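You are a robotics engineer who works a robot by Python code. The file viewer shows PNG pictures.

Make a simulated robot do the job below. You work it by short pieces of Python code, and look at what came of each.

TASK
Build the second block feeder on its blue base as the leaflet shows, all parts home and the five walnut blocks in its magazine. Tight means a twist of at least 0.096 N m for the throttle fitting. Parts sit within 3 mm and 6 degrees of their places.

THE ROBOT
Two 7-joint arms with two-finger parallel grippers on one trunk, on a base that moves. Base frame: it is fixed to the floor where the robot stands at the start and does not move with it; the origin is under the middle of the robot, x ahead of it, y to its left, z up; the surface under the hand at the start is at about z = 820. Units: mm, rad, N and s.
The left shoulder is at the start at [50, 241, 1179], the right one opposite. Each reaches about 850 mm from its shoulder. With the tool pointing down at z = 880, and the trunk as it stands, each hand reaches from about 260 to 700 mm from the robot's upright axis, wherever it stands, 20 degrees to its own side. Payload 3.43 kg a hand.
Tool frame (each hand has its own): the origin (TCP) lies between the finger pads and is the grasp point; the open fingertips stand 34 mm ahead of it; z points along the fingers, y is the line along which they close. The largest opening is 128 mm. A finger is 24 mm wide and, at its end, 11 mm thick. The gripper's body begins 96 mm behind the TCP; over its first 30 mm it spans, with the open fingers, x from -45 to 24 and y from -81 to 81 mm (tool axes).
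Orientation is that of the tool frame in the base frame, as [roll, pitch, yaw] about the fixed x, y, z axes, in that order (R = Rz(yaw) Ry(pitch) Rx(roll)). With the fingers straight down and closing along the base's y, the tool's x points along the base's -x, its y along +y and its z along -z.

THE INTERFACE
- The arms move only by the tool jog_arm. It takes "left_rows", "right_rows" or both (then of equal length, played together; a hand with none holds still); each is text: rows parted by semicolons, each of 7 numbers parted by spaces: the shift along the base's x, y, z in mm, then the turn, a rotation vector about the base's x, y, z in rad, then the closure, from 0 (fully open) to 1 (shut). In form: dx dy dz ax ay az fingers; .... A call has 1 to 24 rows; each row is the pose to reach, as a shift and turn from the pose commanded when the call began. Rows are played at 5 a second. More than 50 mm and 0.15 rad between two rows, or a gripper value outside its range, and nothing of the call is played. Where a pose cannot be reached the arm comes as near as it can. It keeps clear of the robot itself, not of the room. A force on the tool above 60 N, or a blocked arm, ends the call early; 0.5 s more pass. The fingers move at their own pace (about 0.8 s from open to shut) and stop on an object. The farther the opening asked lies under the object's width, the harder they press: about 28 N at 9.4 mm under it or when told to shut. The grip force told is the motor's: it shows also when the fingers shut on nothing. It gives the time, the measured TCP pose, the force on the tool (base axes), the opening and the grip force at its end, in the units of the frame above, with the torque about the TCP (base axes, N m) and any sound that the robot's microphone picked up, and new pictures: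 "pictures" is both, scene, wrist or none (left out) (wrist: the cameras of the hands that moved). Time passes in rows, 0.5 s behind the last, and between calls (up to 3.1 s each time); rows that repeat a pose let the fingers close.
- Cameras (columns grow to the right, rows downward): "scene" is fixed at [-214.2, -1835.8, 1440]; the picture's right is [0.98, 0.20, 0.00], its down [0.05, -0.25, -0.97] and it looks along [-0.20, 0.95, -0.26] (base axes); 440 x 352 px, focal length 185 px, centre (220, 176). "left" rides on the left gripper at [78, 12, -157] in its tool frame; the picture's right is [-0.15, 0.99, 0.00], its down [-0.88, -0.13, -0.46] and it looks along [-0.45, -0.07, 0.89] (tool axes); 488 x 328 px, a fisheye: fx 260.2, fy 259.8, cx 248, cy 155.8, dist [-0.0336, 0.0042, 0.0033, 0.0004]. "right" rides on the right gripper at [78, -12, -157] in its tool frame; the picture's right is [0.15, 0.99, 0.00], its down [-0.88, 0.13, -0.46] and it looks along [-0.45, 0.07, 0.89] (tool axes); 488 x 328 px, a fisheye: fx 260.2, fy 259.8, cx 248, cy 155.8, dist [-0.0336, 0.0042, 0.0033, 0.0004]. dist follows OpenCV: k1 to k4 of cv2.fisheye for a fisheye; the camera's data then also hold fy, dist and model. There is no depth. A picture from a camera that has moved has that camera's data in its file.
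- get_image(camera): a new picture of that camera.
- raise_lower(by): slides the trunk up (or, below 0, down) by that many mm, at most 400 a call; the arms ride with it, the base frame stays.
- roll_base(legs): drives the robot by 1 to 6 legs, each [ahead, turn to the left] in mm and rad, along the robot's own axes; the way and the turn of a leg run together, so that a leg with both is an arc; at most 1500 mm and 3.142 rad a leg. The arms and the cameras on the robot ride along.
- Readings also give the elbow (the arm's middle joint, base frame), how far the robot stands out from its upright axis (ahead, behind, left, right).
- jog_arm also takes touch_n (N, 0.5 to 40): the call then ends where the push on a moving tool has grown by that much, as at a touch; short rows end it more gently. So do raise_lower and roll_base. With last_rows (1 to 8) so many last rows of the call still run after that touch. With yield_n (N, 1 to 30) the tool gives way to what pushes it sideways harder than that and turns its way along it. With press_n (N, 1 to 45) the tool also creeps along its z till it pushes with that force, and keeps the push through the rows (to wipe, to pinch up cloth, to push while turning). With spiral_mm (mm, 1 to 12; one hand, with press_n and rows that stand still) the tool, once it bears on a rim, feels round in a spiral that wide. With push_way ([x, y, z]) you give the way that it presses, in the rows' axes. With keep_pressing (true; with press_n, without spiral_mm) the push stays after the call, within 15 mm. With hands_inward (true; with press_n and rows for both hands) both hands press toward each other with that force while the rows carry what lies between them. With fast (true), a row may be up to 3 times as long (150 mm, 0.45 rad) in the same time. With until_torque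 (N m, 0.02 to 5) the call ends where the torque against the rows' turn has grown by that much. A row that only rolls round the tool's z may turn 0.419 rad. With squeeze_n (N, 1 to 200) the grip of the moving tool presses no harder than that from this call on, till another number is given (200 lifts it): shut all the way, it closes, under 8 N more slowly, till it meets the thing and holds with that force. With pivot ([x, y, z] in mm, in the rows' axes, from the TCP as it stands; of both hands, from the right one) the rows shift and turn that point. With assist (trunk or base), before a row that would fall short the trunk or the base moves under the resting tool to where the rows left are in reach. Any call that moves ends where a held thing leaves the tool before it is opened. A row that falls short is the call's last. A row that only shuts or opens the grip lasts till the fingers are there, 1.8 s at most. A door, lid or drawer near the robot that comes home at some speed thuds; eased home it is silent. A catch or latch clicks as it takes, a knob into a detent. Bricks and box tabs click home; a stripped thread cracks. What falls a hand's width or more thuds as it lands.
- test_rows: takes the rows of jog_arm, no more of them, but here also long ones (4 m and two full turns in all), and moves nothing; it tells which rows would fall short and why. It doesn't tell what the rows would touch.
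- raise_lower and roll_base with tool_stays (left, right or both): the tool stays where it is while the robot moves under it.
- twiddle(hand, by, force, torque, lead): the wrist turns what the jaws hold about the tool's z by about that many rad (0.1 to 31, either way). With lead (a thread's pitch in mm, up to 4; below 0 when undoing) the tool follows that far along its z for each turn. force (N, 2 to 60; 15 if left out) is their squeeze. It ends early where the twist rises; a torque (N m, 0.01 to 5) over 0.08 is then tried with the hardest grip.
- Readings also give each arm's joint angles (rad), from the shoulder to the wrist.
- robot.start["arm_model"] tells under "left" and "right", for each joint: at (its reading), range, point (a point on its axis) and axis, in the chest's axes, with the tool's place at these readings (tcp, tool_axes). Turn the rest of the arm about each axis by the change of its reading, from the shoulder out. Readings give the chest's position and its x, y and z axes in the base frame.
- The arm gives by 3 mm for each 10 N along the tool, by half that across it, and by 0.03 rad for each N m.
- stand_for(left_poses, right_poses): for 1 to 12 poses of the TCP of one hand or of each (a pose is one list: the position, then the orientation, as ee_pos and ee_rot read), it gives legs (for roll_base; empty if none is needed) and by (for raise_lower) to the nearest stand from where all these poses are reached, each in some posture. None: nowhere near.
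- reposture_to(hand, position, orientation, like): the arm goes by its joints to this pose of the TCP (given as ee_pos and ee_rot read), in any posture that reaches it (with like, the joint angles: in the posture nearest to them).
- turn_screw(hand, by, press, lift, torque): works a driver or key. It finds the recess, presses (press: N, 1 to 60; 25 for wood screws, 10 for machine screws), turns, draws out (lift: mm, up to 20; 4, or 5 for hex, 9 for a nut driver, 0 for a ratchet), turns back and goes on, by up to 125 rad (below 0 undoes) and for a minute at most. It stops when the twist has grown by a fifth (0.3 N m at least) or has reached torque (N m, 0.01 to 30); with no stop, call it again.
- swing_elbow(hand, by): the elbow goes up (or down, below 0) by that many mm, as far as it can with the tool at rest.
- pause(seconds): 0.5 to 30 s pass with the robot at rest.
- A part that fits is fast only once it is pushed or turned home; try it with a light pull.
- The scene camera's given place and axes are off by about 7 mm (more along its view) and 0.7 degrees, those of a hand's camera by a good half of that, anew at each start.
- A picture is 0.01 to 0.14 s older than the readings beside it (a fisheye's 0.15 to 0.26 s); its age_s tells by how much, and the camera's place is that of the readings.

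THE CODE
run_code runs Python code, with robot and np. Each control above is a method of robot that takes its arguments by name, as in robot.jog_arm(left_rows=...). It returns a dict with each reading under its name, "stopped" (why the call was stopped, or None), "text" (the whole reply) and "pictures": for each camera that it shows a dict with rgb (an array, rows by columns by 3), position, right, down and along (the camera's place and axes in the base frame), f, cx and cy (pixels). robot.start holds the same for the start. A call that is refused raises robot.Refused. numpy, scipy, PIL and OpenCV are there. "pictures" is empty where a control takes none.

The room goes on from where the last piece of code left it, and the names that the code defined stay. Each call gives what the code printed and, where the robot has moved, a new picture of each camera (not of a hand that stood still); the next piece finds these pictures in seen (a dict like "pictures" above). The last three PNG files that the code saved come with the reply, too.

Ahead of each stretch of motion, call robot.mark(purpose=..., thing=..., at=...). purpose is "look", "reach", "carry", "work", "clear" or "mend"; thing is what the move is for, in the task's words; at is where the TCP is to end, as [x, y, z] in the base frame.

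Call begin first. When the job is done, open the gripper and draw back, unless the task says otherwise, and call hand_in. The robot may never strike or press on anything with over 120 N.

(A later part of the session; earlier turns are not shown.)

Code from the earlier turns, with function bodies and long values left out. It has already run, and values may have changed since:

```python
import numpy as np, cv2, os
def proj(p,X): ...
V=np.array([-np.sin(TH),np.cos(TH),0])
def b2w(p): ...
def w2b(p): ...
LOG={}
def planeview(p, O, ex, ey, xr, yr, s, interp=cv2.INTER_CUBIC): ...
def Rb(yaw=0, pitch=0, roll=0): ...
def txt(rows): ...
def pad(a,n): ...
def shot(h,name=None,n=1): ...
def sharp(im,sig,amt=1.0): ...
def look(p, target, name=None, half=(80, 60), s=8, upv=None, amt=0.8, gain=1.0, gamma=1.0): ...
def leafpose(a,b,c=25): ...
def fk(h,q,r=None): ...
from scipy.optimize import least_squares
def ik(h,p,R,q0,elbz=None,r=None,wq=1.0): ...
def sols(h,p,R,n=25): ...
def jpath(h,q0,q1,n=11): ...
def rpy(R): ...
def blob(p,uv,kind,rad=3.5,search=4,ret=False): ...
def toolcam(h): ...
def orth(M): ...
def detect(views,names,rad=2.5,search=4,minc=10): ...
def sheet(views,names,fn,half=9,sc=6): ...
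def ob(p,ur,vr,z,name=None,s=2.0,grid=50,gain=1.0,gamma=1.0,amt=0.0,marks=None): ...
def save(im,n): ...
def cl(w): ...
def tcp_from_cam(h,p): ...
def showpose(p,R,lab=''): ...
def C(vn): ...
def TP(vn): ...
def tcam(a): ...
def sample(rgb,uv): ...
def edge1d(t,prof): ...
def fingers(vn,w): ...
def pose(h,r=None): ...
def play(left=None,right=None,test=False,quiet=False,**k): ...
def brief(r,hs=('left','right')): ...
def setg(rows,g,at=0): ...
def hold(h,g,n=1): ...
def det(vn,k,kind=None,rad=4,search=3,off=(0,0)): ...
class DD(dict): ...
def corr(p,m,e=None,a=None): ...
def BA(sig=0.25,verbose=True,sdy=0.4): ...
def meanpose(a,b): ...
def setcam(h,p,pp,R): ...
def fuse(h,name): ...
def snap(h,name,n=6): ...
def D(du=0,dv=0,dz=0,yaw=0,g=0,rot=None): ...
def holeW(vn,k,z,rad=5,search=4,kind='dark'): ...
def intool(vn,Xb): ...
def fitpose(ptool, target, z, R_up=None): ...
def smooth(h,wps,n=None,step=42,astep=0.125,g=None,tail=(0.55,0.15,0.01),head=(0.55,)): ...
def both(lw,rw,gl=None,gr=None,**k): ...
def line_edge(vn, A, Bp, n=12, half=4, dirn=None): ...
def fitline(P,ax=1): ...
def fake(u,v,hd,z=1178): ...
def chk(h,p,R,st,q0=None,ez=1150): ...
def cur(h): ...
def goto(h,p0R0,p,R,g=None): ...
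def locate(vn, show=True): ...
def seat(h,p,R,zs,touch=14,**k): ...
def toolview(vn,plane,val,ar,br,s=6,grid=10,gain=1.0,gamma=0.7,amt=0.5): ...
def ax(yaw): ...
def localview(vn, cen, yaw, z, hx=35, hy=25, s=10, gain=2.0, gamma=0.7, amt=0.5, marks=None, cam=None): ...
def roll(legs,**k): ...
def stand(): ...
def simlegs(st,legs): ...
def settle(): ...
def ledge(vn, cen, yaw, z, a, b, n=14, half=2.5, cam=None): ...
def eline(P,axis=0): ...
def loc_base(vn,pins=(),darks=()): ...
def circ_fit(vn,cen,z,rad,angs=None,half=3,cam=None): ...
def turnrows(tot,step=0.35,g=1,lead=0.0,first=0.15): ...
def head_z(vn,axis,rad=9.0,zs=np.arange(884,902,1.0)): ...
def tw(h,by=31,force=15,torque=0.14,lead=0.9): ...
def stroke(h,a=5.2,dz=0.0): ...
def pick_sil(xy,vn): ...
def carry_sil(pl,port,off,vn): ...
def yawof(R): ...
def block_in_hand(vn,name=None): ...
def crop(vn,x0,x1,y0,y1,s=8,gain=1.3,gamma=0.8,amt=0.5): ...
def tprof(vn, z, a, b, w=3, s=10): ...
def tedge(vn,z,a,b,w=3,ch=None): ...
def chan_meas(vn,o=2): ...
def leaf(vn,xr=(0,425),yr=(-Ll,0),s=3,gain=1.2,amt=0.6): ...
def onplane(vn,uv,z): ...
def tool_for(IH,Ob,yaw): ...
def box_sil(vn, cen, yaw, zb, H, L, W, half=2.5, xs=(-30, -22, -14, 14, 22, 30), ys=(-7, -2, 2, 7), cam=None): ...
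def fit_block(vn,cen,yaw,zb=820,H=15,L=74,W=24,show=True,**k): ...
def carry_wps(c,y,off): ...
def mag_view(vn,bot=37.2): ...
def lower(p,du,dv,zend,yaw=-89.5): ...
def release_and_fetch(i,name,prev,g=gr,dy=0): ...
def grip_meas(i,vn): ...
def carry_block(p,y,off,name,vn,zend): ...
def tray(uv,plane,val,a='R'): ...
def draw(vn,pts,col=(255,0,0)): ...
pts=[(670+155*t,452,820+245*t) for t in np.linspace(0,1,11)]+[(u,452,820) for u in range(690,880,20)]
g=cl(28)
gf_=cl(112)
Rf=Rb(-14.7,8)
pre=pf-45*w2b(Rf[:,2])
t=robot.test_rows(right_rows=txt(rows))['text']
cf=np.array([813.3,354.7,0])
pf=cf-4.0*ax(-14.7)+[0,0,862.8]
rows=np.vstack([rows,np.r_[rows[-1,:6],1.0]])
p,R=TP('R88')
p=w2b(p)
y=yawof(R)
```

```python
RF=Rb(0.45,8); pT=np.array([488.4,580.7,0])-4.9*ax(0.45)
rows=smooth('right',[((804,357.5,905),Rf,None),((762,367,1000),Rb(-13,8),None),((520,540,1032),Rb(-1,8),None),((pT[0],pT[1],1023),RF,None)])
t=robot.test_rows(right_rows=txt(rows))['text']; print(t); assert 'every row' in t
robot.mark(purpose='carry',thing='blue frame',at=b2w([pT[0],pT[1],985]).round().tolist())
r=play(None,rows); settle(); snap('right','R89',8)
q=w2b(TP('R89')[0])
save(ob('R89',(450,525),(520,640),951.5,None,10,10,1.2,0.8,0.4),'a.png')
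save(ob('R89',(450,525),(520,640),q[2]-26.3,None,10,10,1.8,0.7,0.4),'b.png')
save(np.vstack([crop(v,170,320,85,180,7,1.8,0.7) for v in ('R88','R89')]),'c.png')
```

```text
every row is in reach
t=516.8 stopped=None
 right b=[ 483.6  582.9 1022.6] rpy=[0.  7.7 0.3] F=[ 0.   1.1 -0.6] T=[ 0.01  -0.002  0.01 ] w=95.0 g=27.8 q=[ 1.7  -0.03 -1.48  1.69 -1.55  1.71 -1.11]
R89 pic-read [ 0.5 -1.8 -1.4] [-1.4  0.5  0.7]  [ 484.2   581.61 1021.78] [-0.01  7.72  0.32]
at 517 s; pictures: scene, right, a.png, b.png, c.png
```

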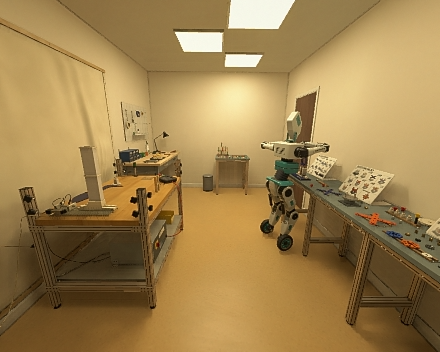

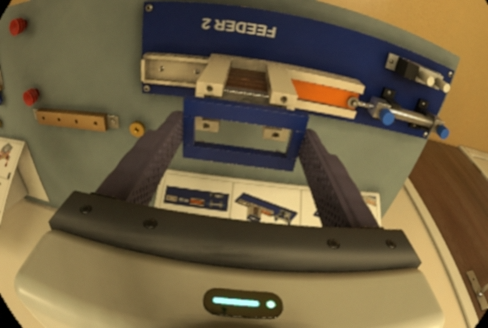

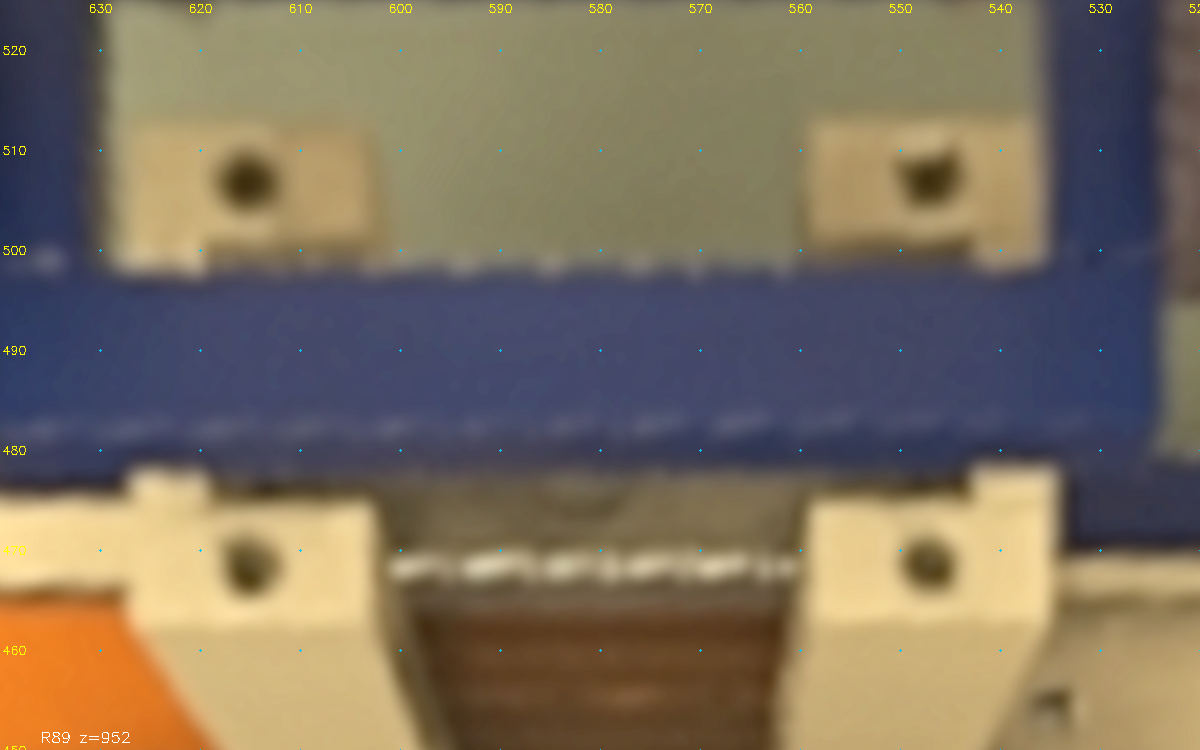

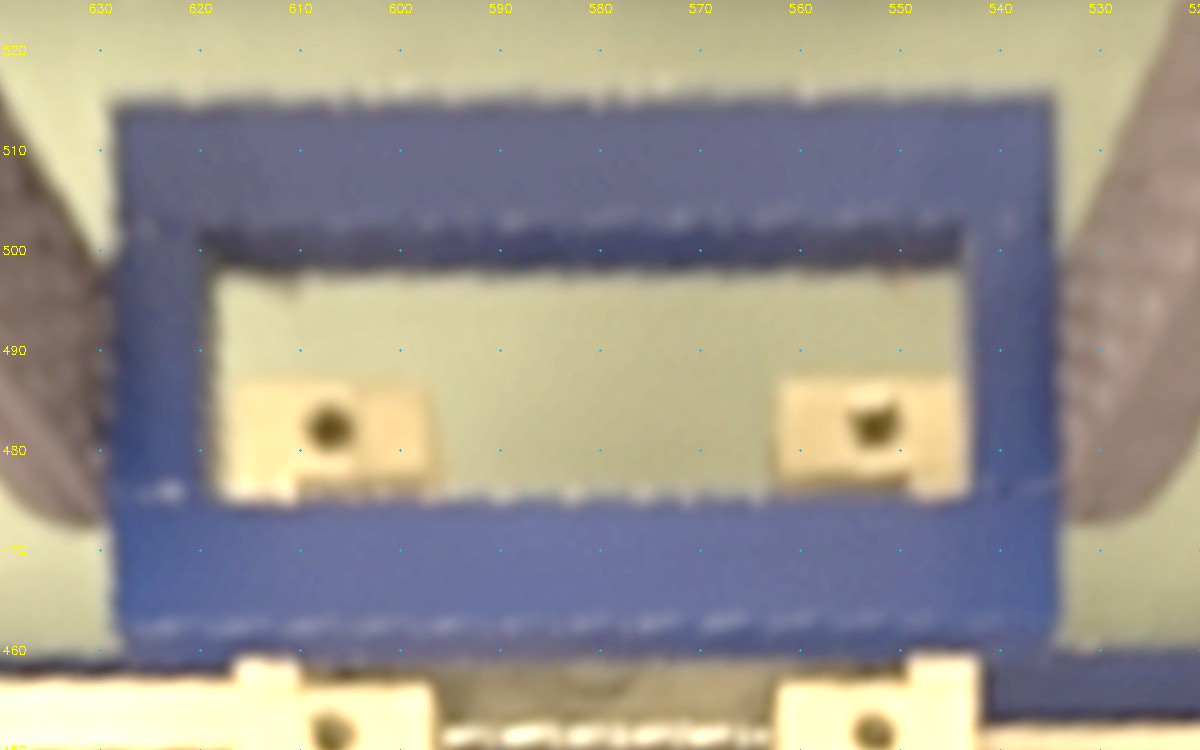

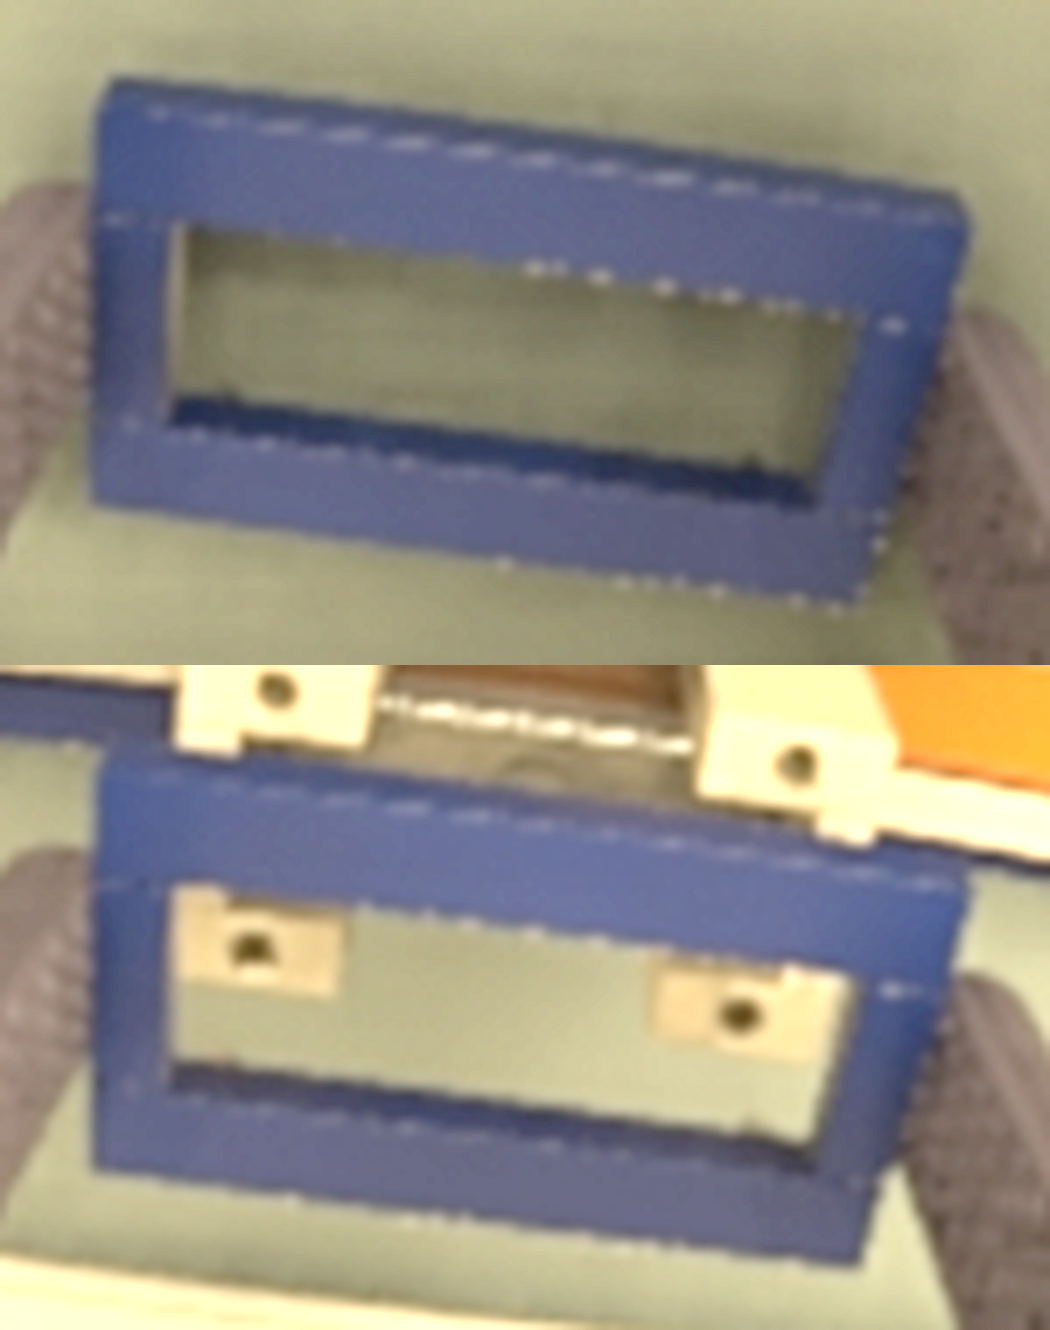

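```python
robot.mark(purpose='work',thing='press the blue frame onto the channels',at=b2w([482.9,581.1,985]).round().tolist())
r=seat('right',(q[0]-1.3,q[1]-0.5),Rb(0.3,8.0),[1012,1002,998,995,992,989,986,983,980,977.5],touch=14)
r2=settle(); print([l for l in r2['text'].split('\n') if not l.startswith(('left','right','chest','trunk'))]); snap('right','R90',8)
save(crop('R90',150,340,40,190,7,1.5,0.7),'c.png')
```

```text
t=520.3 stopped=stopped in row 10 (right hand): the force on the tool changed by as much as was asked; the commanded pose now lies on the row's line, as far along as the tool got
 right b=[482.9 579.9 986.4] rpy=[0.1 8.3 0.2] F=[ 0.1 -1.1  1.1] T=[ 0.027 -0.016  0.01 ] w=95.0 g=27.8 q=[ 1.65 -0.02 -1.54  1.72 -1.62  1.65 -1.09]
  > stopped in row 10 (right hand): the force on the tool changed by as much as was asked; the commanded pose now lies on the row's line, as far along as the tool got
['clock: 520.8', 'robot x, y, heading: [87.0, 423.2, 0.524]', 'stands out: [413.0, 280.0, 614.0, 293.0]']
R90 pic-read [-1.3  0.4  0. ] [-0.1  3.   1.5]  [482.24 580.05 986.42] [0.09 8.22 0.28]
at 521 s; pictures: scene, right, c.png
```

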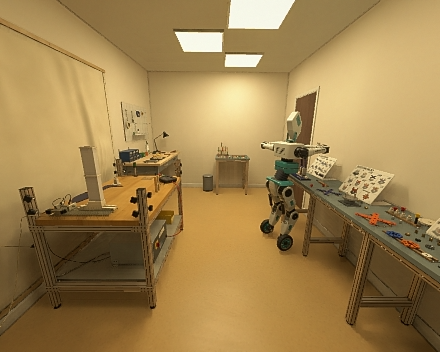

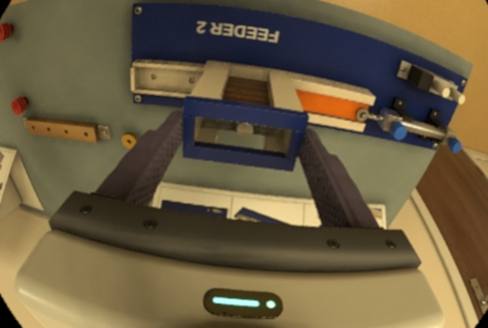

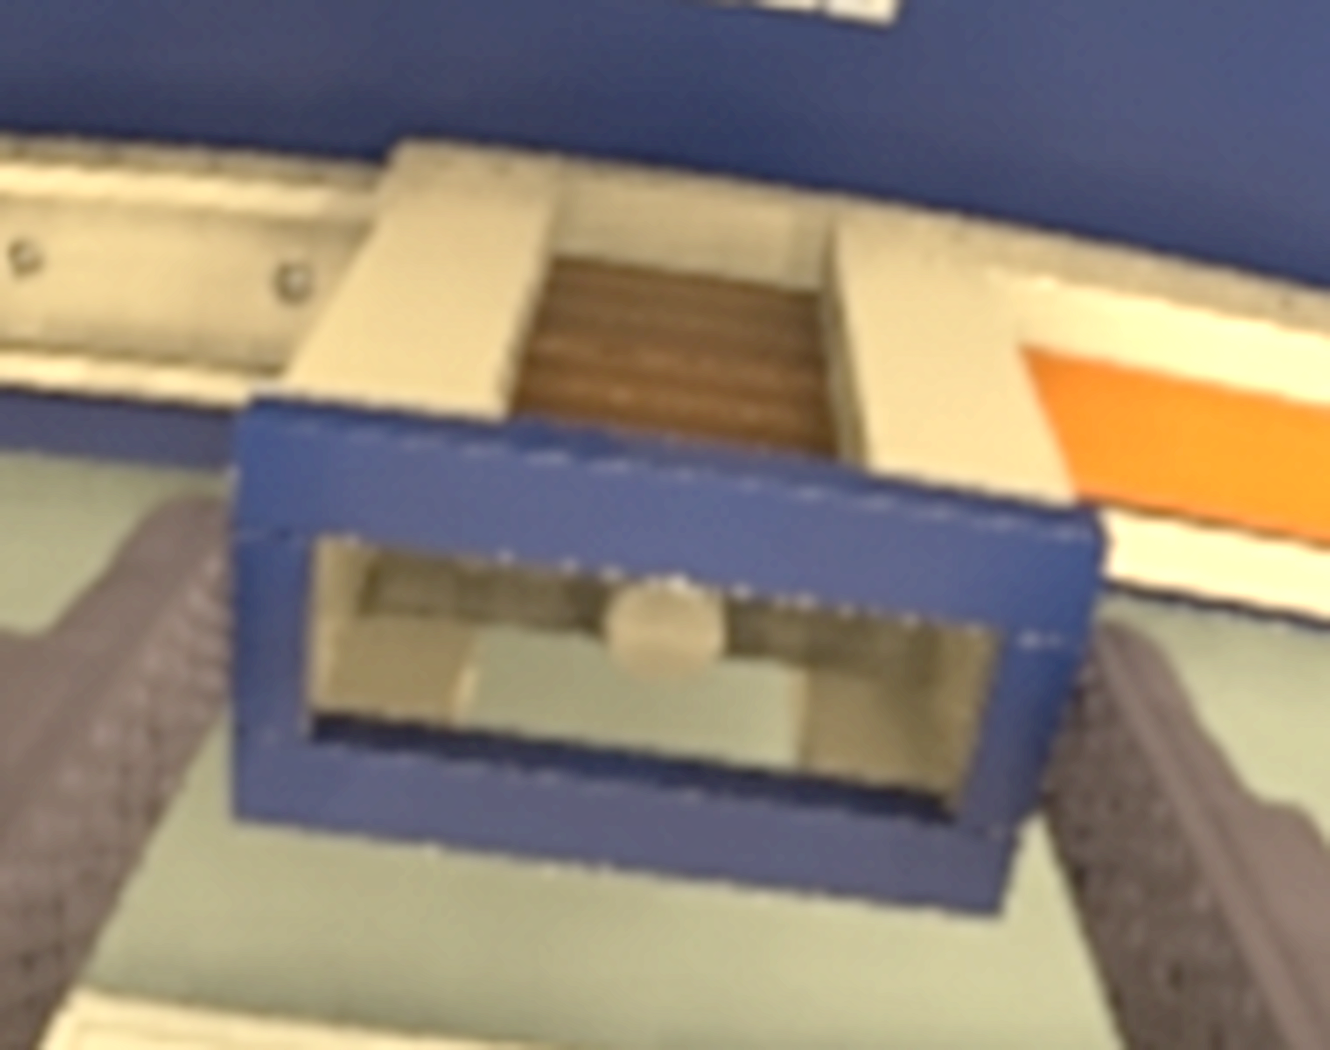

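```python
snap('right','R90',16)
c=C('R90')
def vview(vn,u,vr,zr,s=10,gain=1.5,gamma=0.7,amt=0.5):
    im=planeview(C(vn),b2w([u,0,0]),-V,np.array([0,0,-1.]),(-vr[1],-vr[0]),(-zr[1],-zr[0]),s,cv2.INTER_LANCZOS4); im=np.clip(255*(im/255.*gain)**gamma,0,255).astype(np.uint8)
    if amt: im=sharp(im,s*0.9,amt)
    for z in np.arange(np.ceil(zr[0]/10)*10,zr[1],10):
        cv2.putText(im,str(int(z)),(2,int((zr[1]-z)*s)+4),0,0.4,(255,255,0),1)
        for v in np.arange(np.ceil(vr[0]/10)*10,vr[1],10): cv2.drawMarker(im,(int((vr[1]-v)*s),int((zr[1]-z)*s)),(255,0,0),0,3,1)
    for v in np.arange(np.ceil(vr[0]/10)*10,vr[1],10): cv2.putText(im,str(int(v)),(int((vr[1]-v)*s)-10,12),0,0.4,(255,255,0),1)
    return im
save(vview('R90',500.3,(525,635),(915,970),11,1.8),'a.png')
save(vview('R90',475.0,(515,645),(830,975),7,1.6),'b.png')
save(ob('R90',(450,525),(520,640),959.5,None,10,10,1.8,0.7,0.4),'c.png')
```

```text
R90 pic-read [-1.3  0.4  0. ] [-0.1  3.   1.5]  [482.24 580.05 986.42] [0.09 8.22 0.28]
at 521 s; pictures: a.png, b.png, c.png
```

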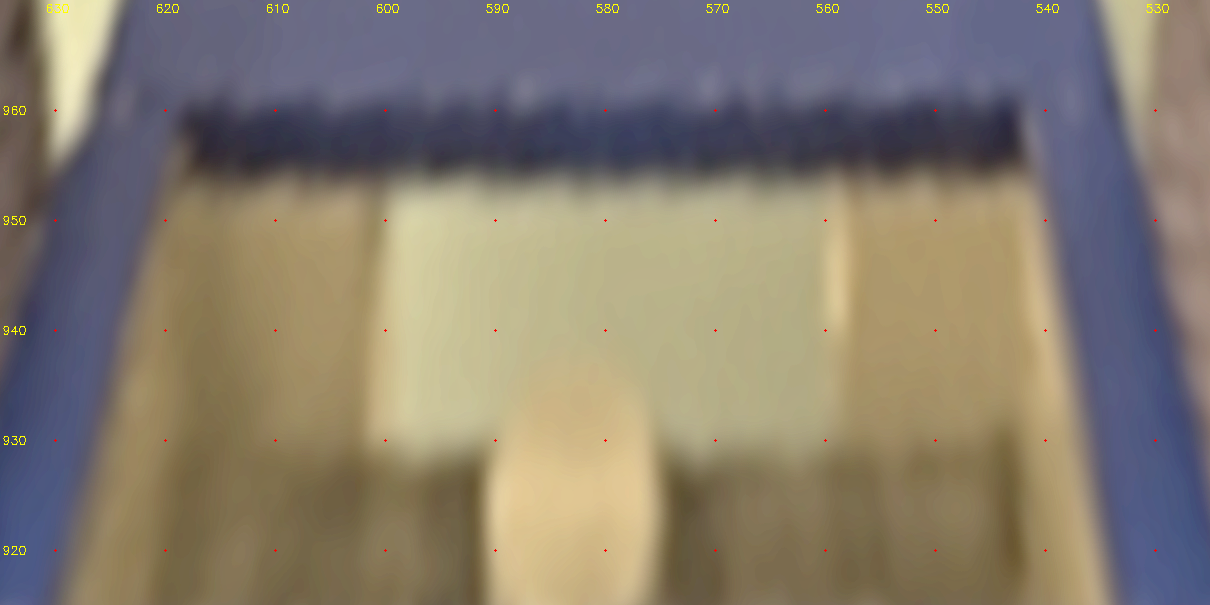

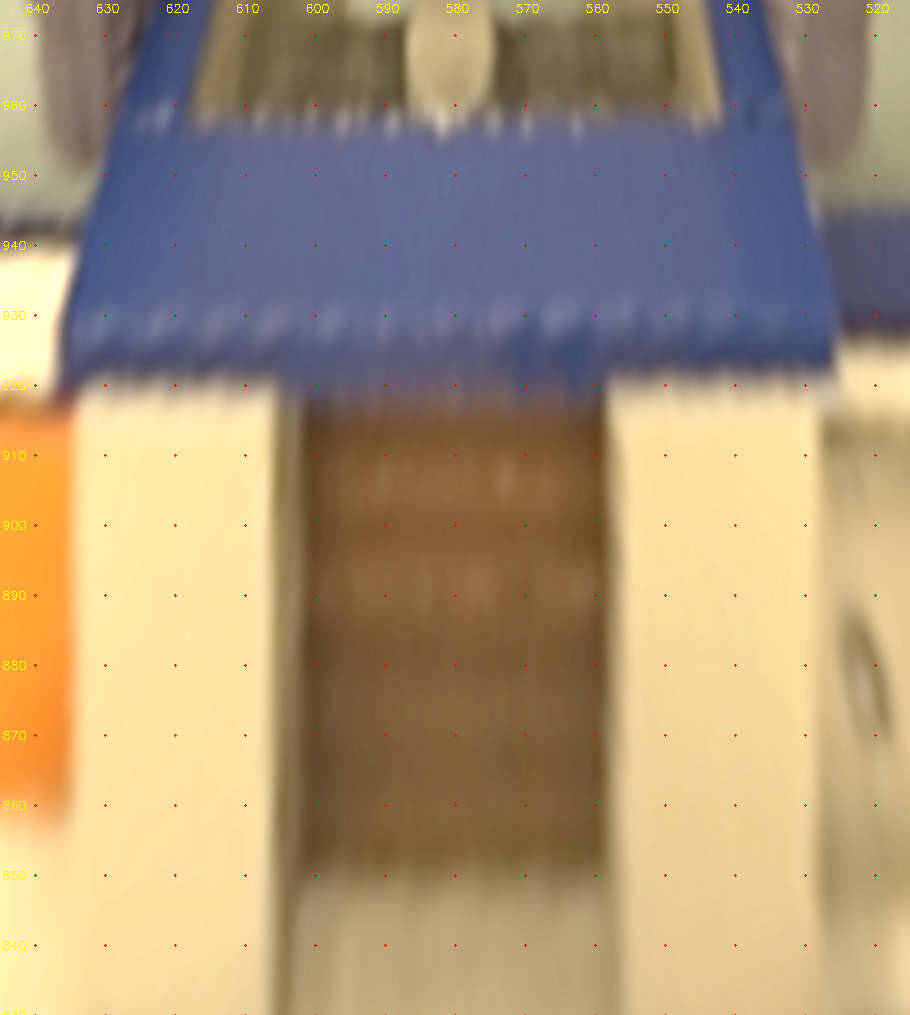

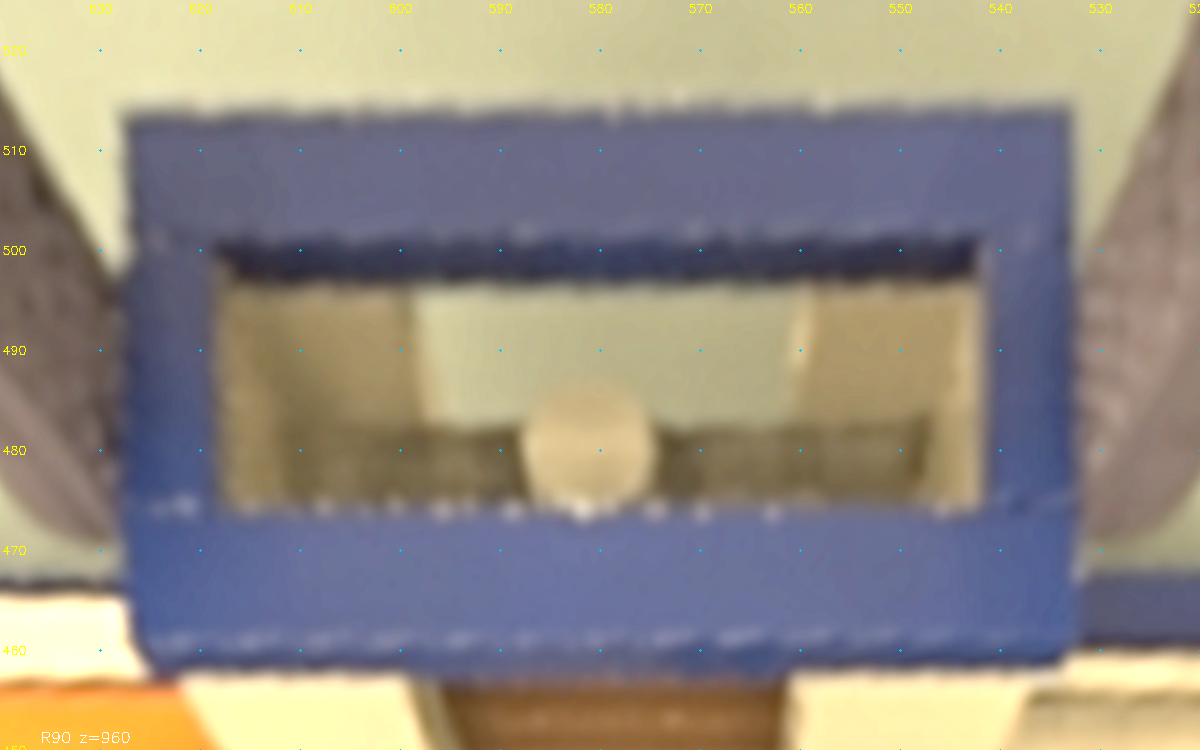

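```python
rows=np.array([D(0,0,-z,0,1.0) for z in (4,7,9,11,12.5,14,15)])
r=play(None,rows,touch_n=25)
r2=settle(); print([l for l in r2['text'].split('\n') if not l.startswith(('left','right','chest','trunk'))]); snap('right','R91',12)
save(vview('R91',500.3,(525,635),(915,970),11,1.8),'a.png')
save(np.vstack([crop(v,160,330,70,180,6,1.5,0.7) for v in ('R90','R91')]),'c.png')
```

```text
t=522.5 stopped=stopped in row 6 (right hand): the force on the tool changed by as much as was asked; the commanded pose now lies on the row's line, as far along as the tool got
 right b=[484.  580.9 986.6] rpy=[0.1 8.3 0.2] F=[-0.1 -0.8  0.3] T=[ 0.035  0.023 -0.01 ] w=95.0 g=27.5 q=[ 1.65 -0.02 -1.54  1.72 -1.62  1.65 -1.09]
  > stopped in row 6 (right hand): the force on the tool changed by as much as was asked; the commanded pose now lies on the row's line, as far along as the tool got
['clock: 523.0', 'robot x, y, heading: [87.0, 423.2, 0.524]', 'stands out: [413.0, 280.0, 614.0, 293.0]']
R91 pic-read [-1.8 -0.9  0.8] [1.6 1.3 2.4]  [483.32 580.46 987.1 ] [0.01 8.27 0.3 ]
at 523 s; pictures: scene, a.png, c.png
```

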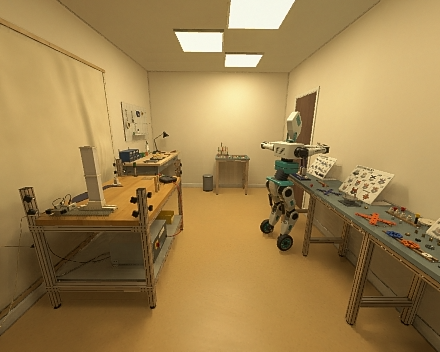

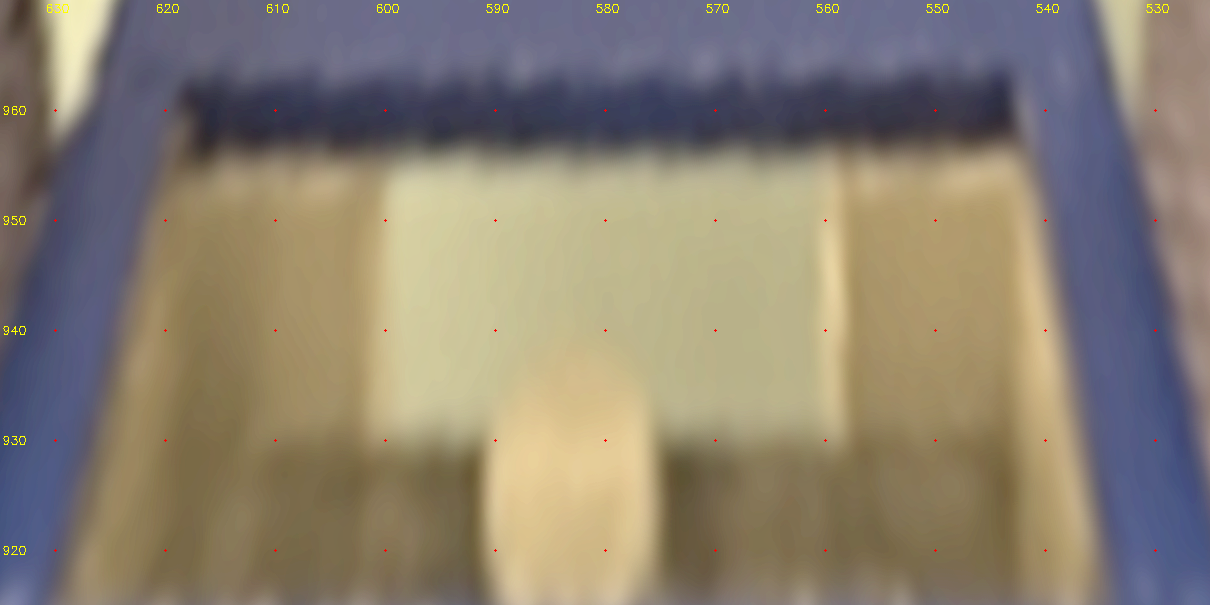

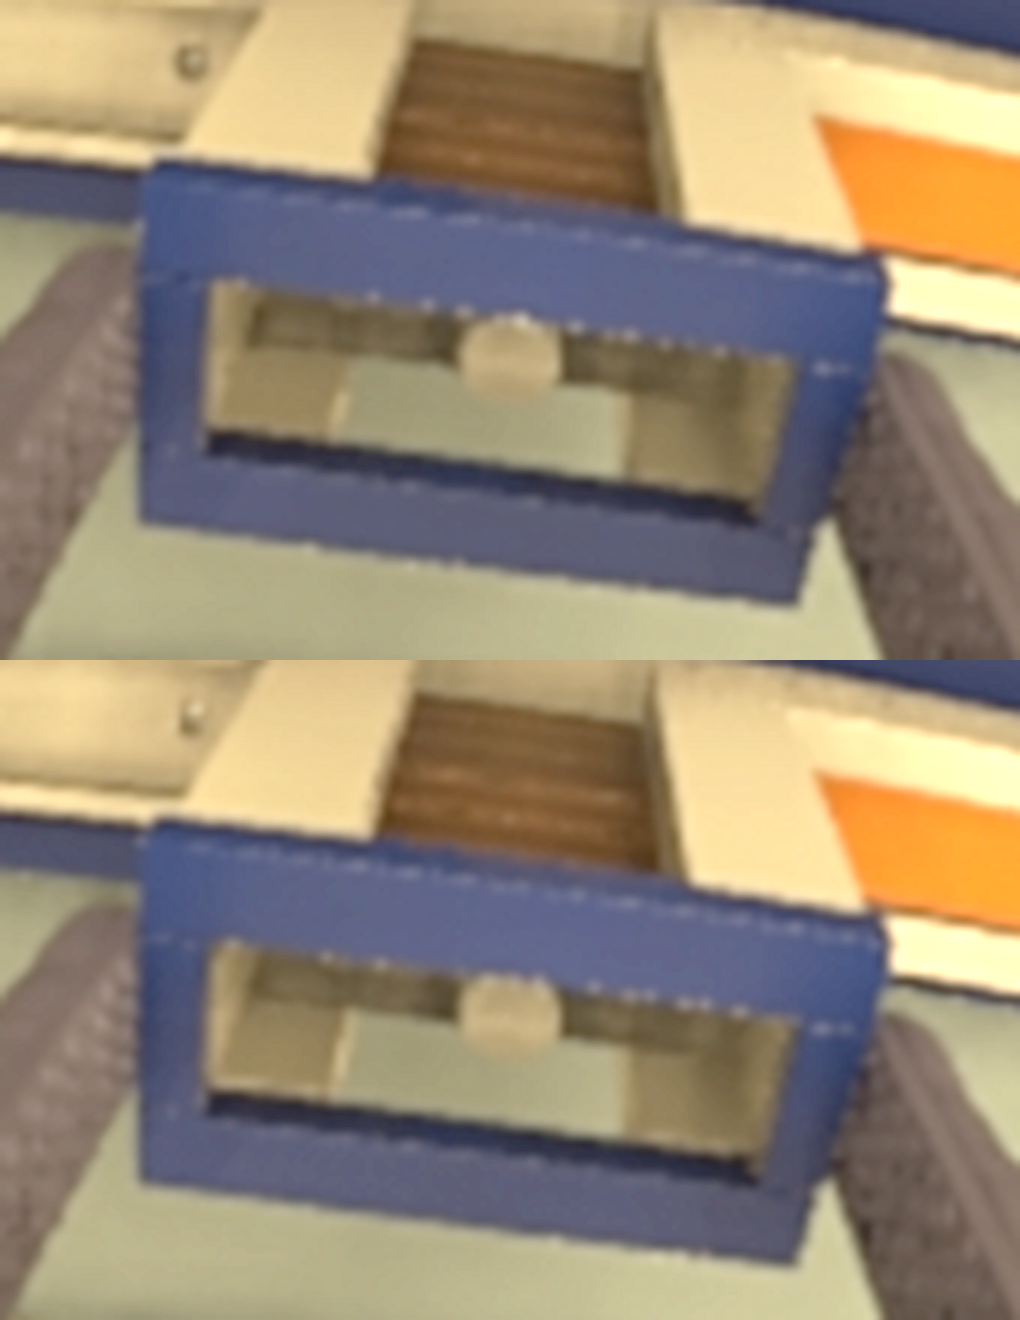

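```python
rows=np.array([D(0,0,-z,0,1.0) for z in (3,5.5,6.5,6.5)])
r=play(None,rows)
snap('right','R92',16)
save(np.vstack([vview(v,500.3,(525,635),(935,970),11,1.8) for v in ('R90','R91','R92')]),'a.png')
save(np.vstack([crop(v,185,305,110,175,10,1.5,0.7) for v in ('R91','R92')]),'c.png')
```

```text
t=523.9 stopped=None
 right b=[483.9 581.  986.6] rpy=[0.1 8.4 0.2] F=[ 1.7 -1.9 16.5] T=[-0.088  0.069 -0.01 ] w=95.0 g=27.7 q=[ 1.65 -0.03 -1.54  1.72 -1.62  1.65 -1.09]
R92 pic-read [-1.7 -0.8  0.9] [0.8 1.7 1.7]  [483.07 580.57 987.04] [0.12 8.37 0.28]
at 524 s; pictures: scene, a.png, c.png
```

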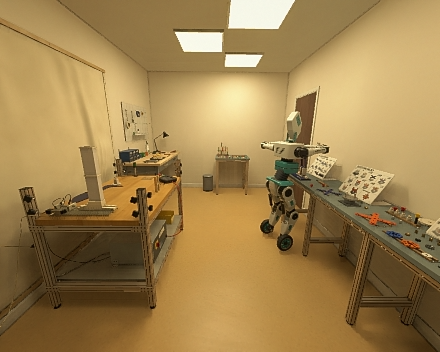

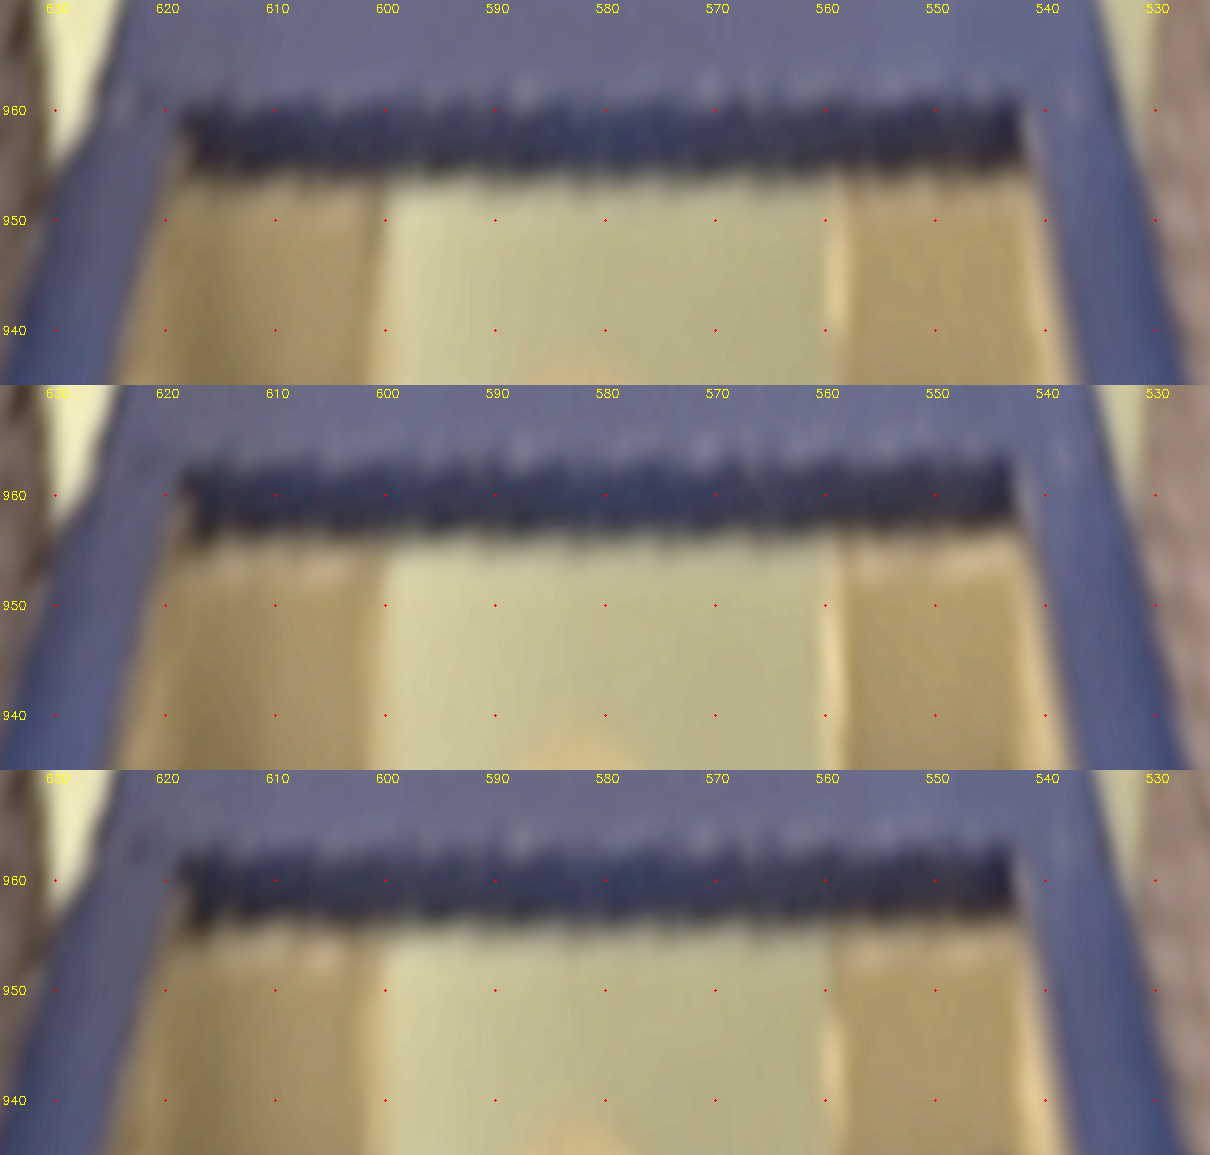

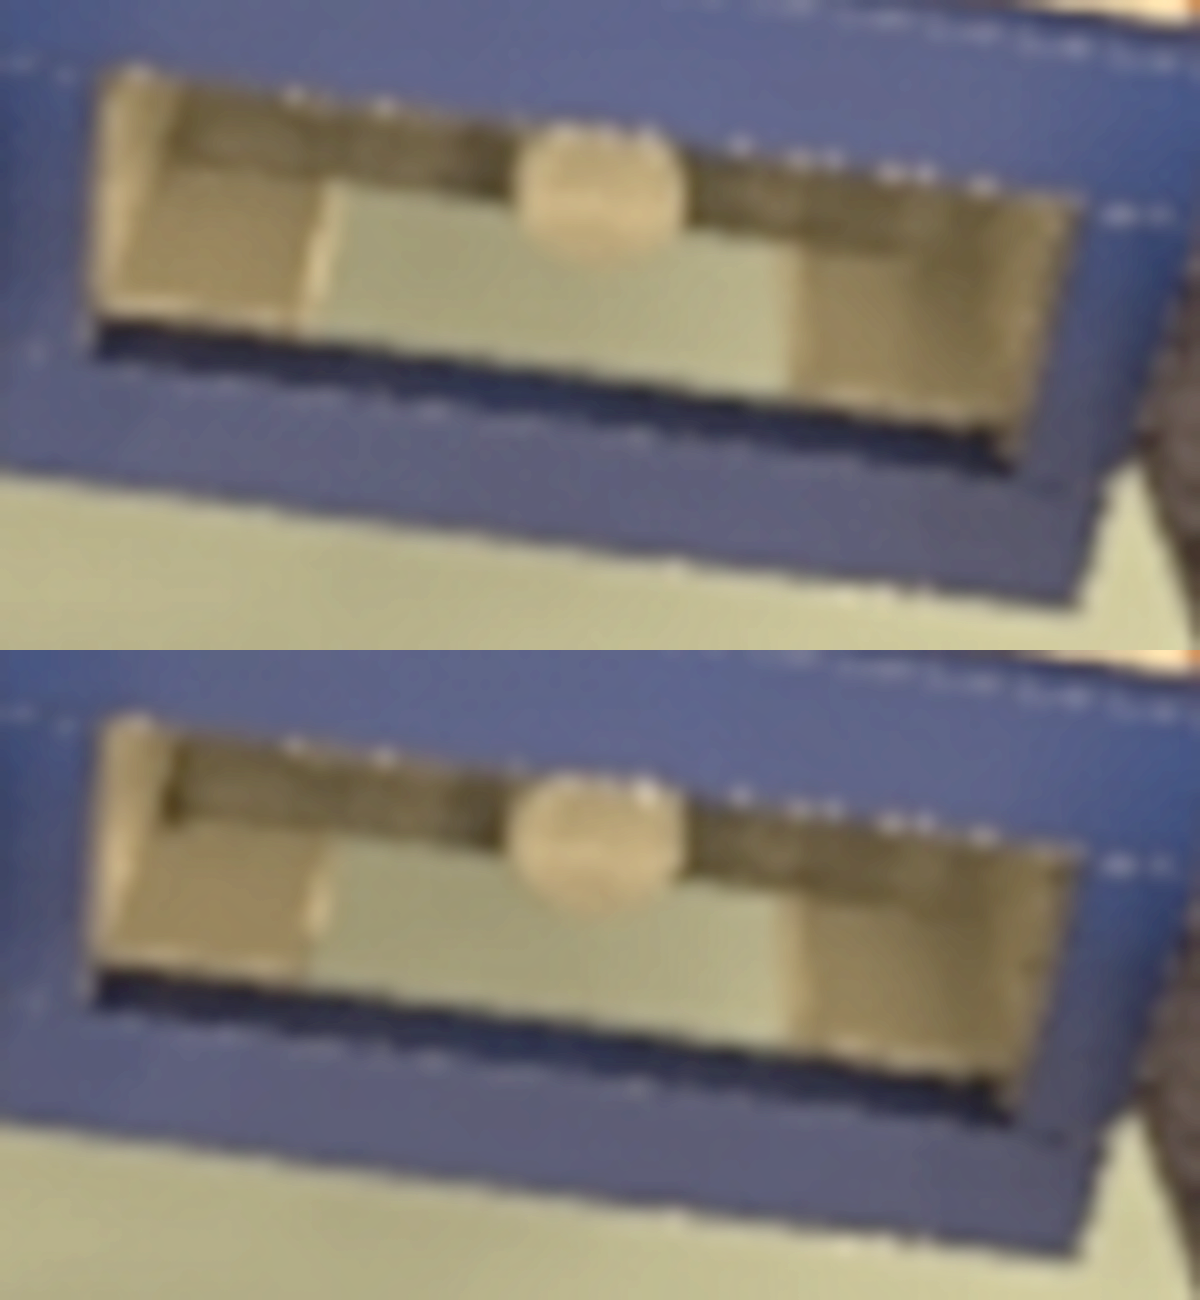

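```python
robot.mark(purpose='clear',thing='blue frame',at=b2w([483,581,987]).round().tolist())
g=cl(106); r=play(None,np.vstack([D(0,0,5.5,0,1.0),D(0,0,5.5,0,g),D(0,0,5.5,0,g)]))
snap('right','R93',16)
save(np.vstack([vview(v,500.3,(525,635),(935,970),11,1.8) for v in ('R90','R92','R93')]),'a.png')
save(np.vstack([crop(v,175,315,90,175,8,1.5,0.7) for v in ('R92','R93')]),'c.png')
for vn in ('R90','R91','R92','R93'):
    print(vn,[tedge(vn,27,a,b,8,ch=(1,0,-1))[0].round(2)[0] for a,b in (((-33,0),(-22,0)),((-14,-8),(-6,-8)),((27,25),(36,25)))])
```

```text
t=524.8 stopped=None
 right b=[481.9 581.2 985.6] rpy=[0.1 8.4 0.2] F=[ 0.4 -0.3 -0.1] T=[ 0.02  -0.004 -0.01 ] w=106.2 g=0.1 q=[ 1.65 -0.03 -1.54  1.72 -1.62  1.65 -1.09]
R93 pic-read [-0.6 -2.5 -1. ] [-0.7  3.2  1.5]  [481.64 579.95 985.1 ] [0.07 8.33 0.28]
R90 [np.float64(-25.4), np.float64(-9.2), np.float64(27.8)]
R91 [np.float64(-25.4), np.float64(-9.2), np.float64(27.8)]
R92 [np.float64(-25.5), np.float64(-9.2), np.float64(27.8)]
R93 [np.float64(-27.3), np.float64(-11.0), np.float64(27.6)]
at 525 s; pictures: scene, right, a.png, c.png
```

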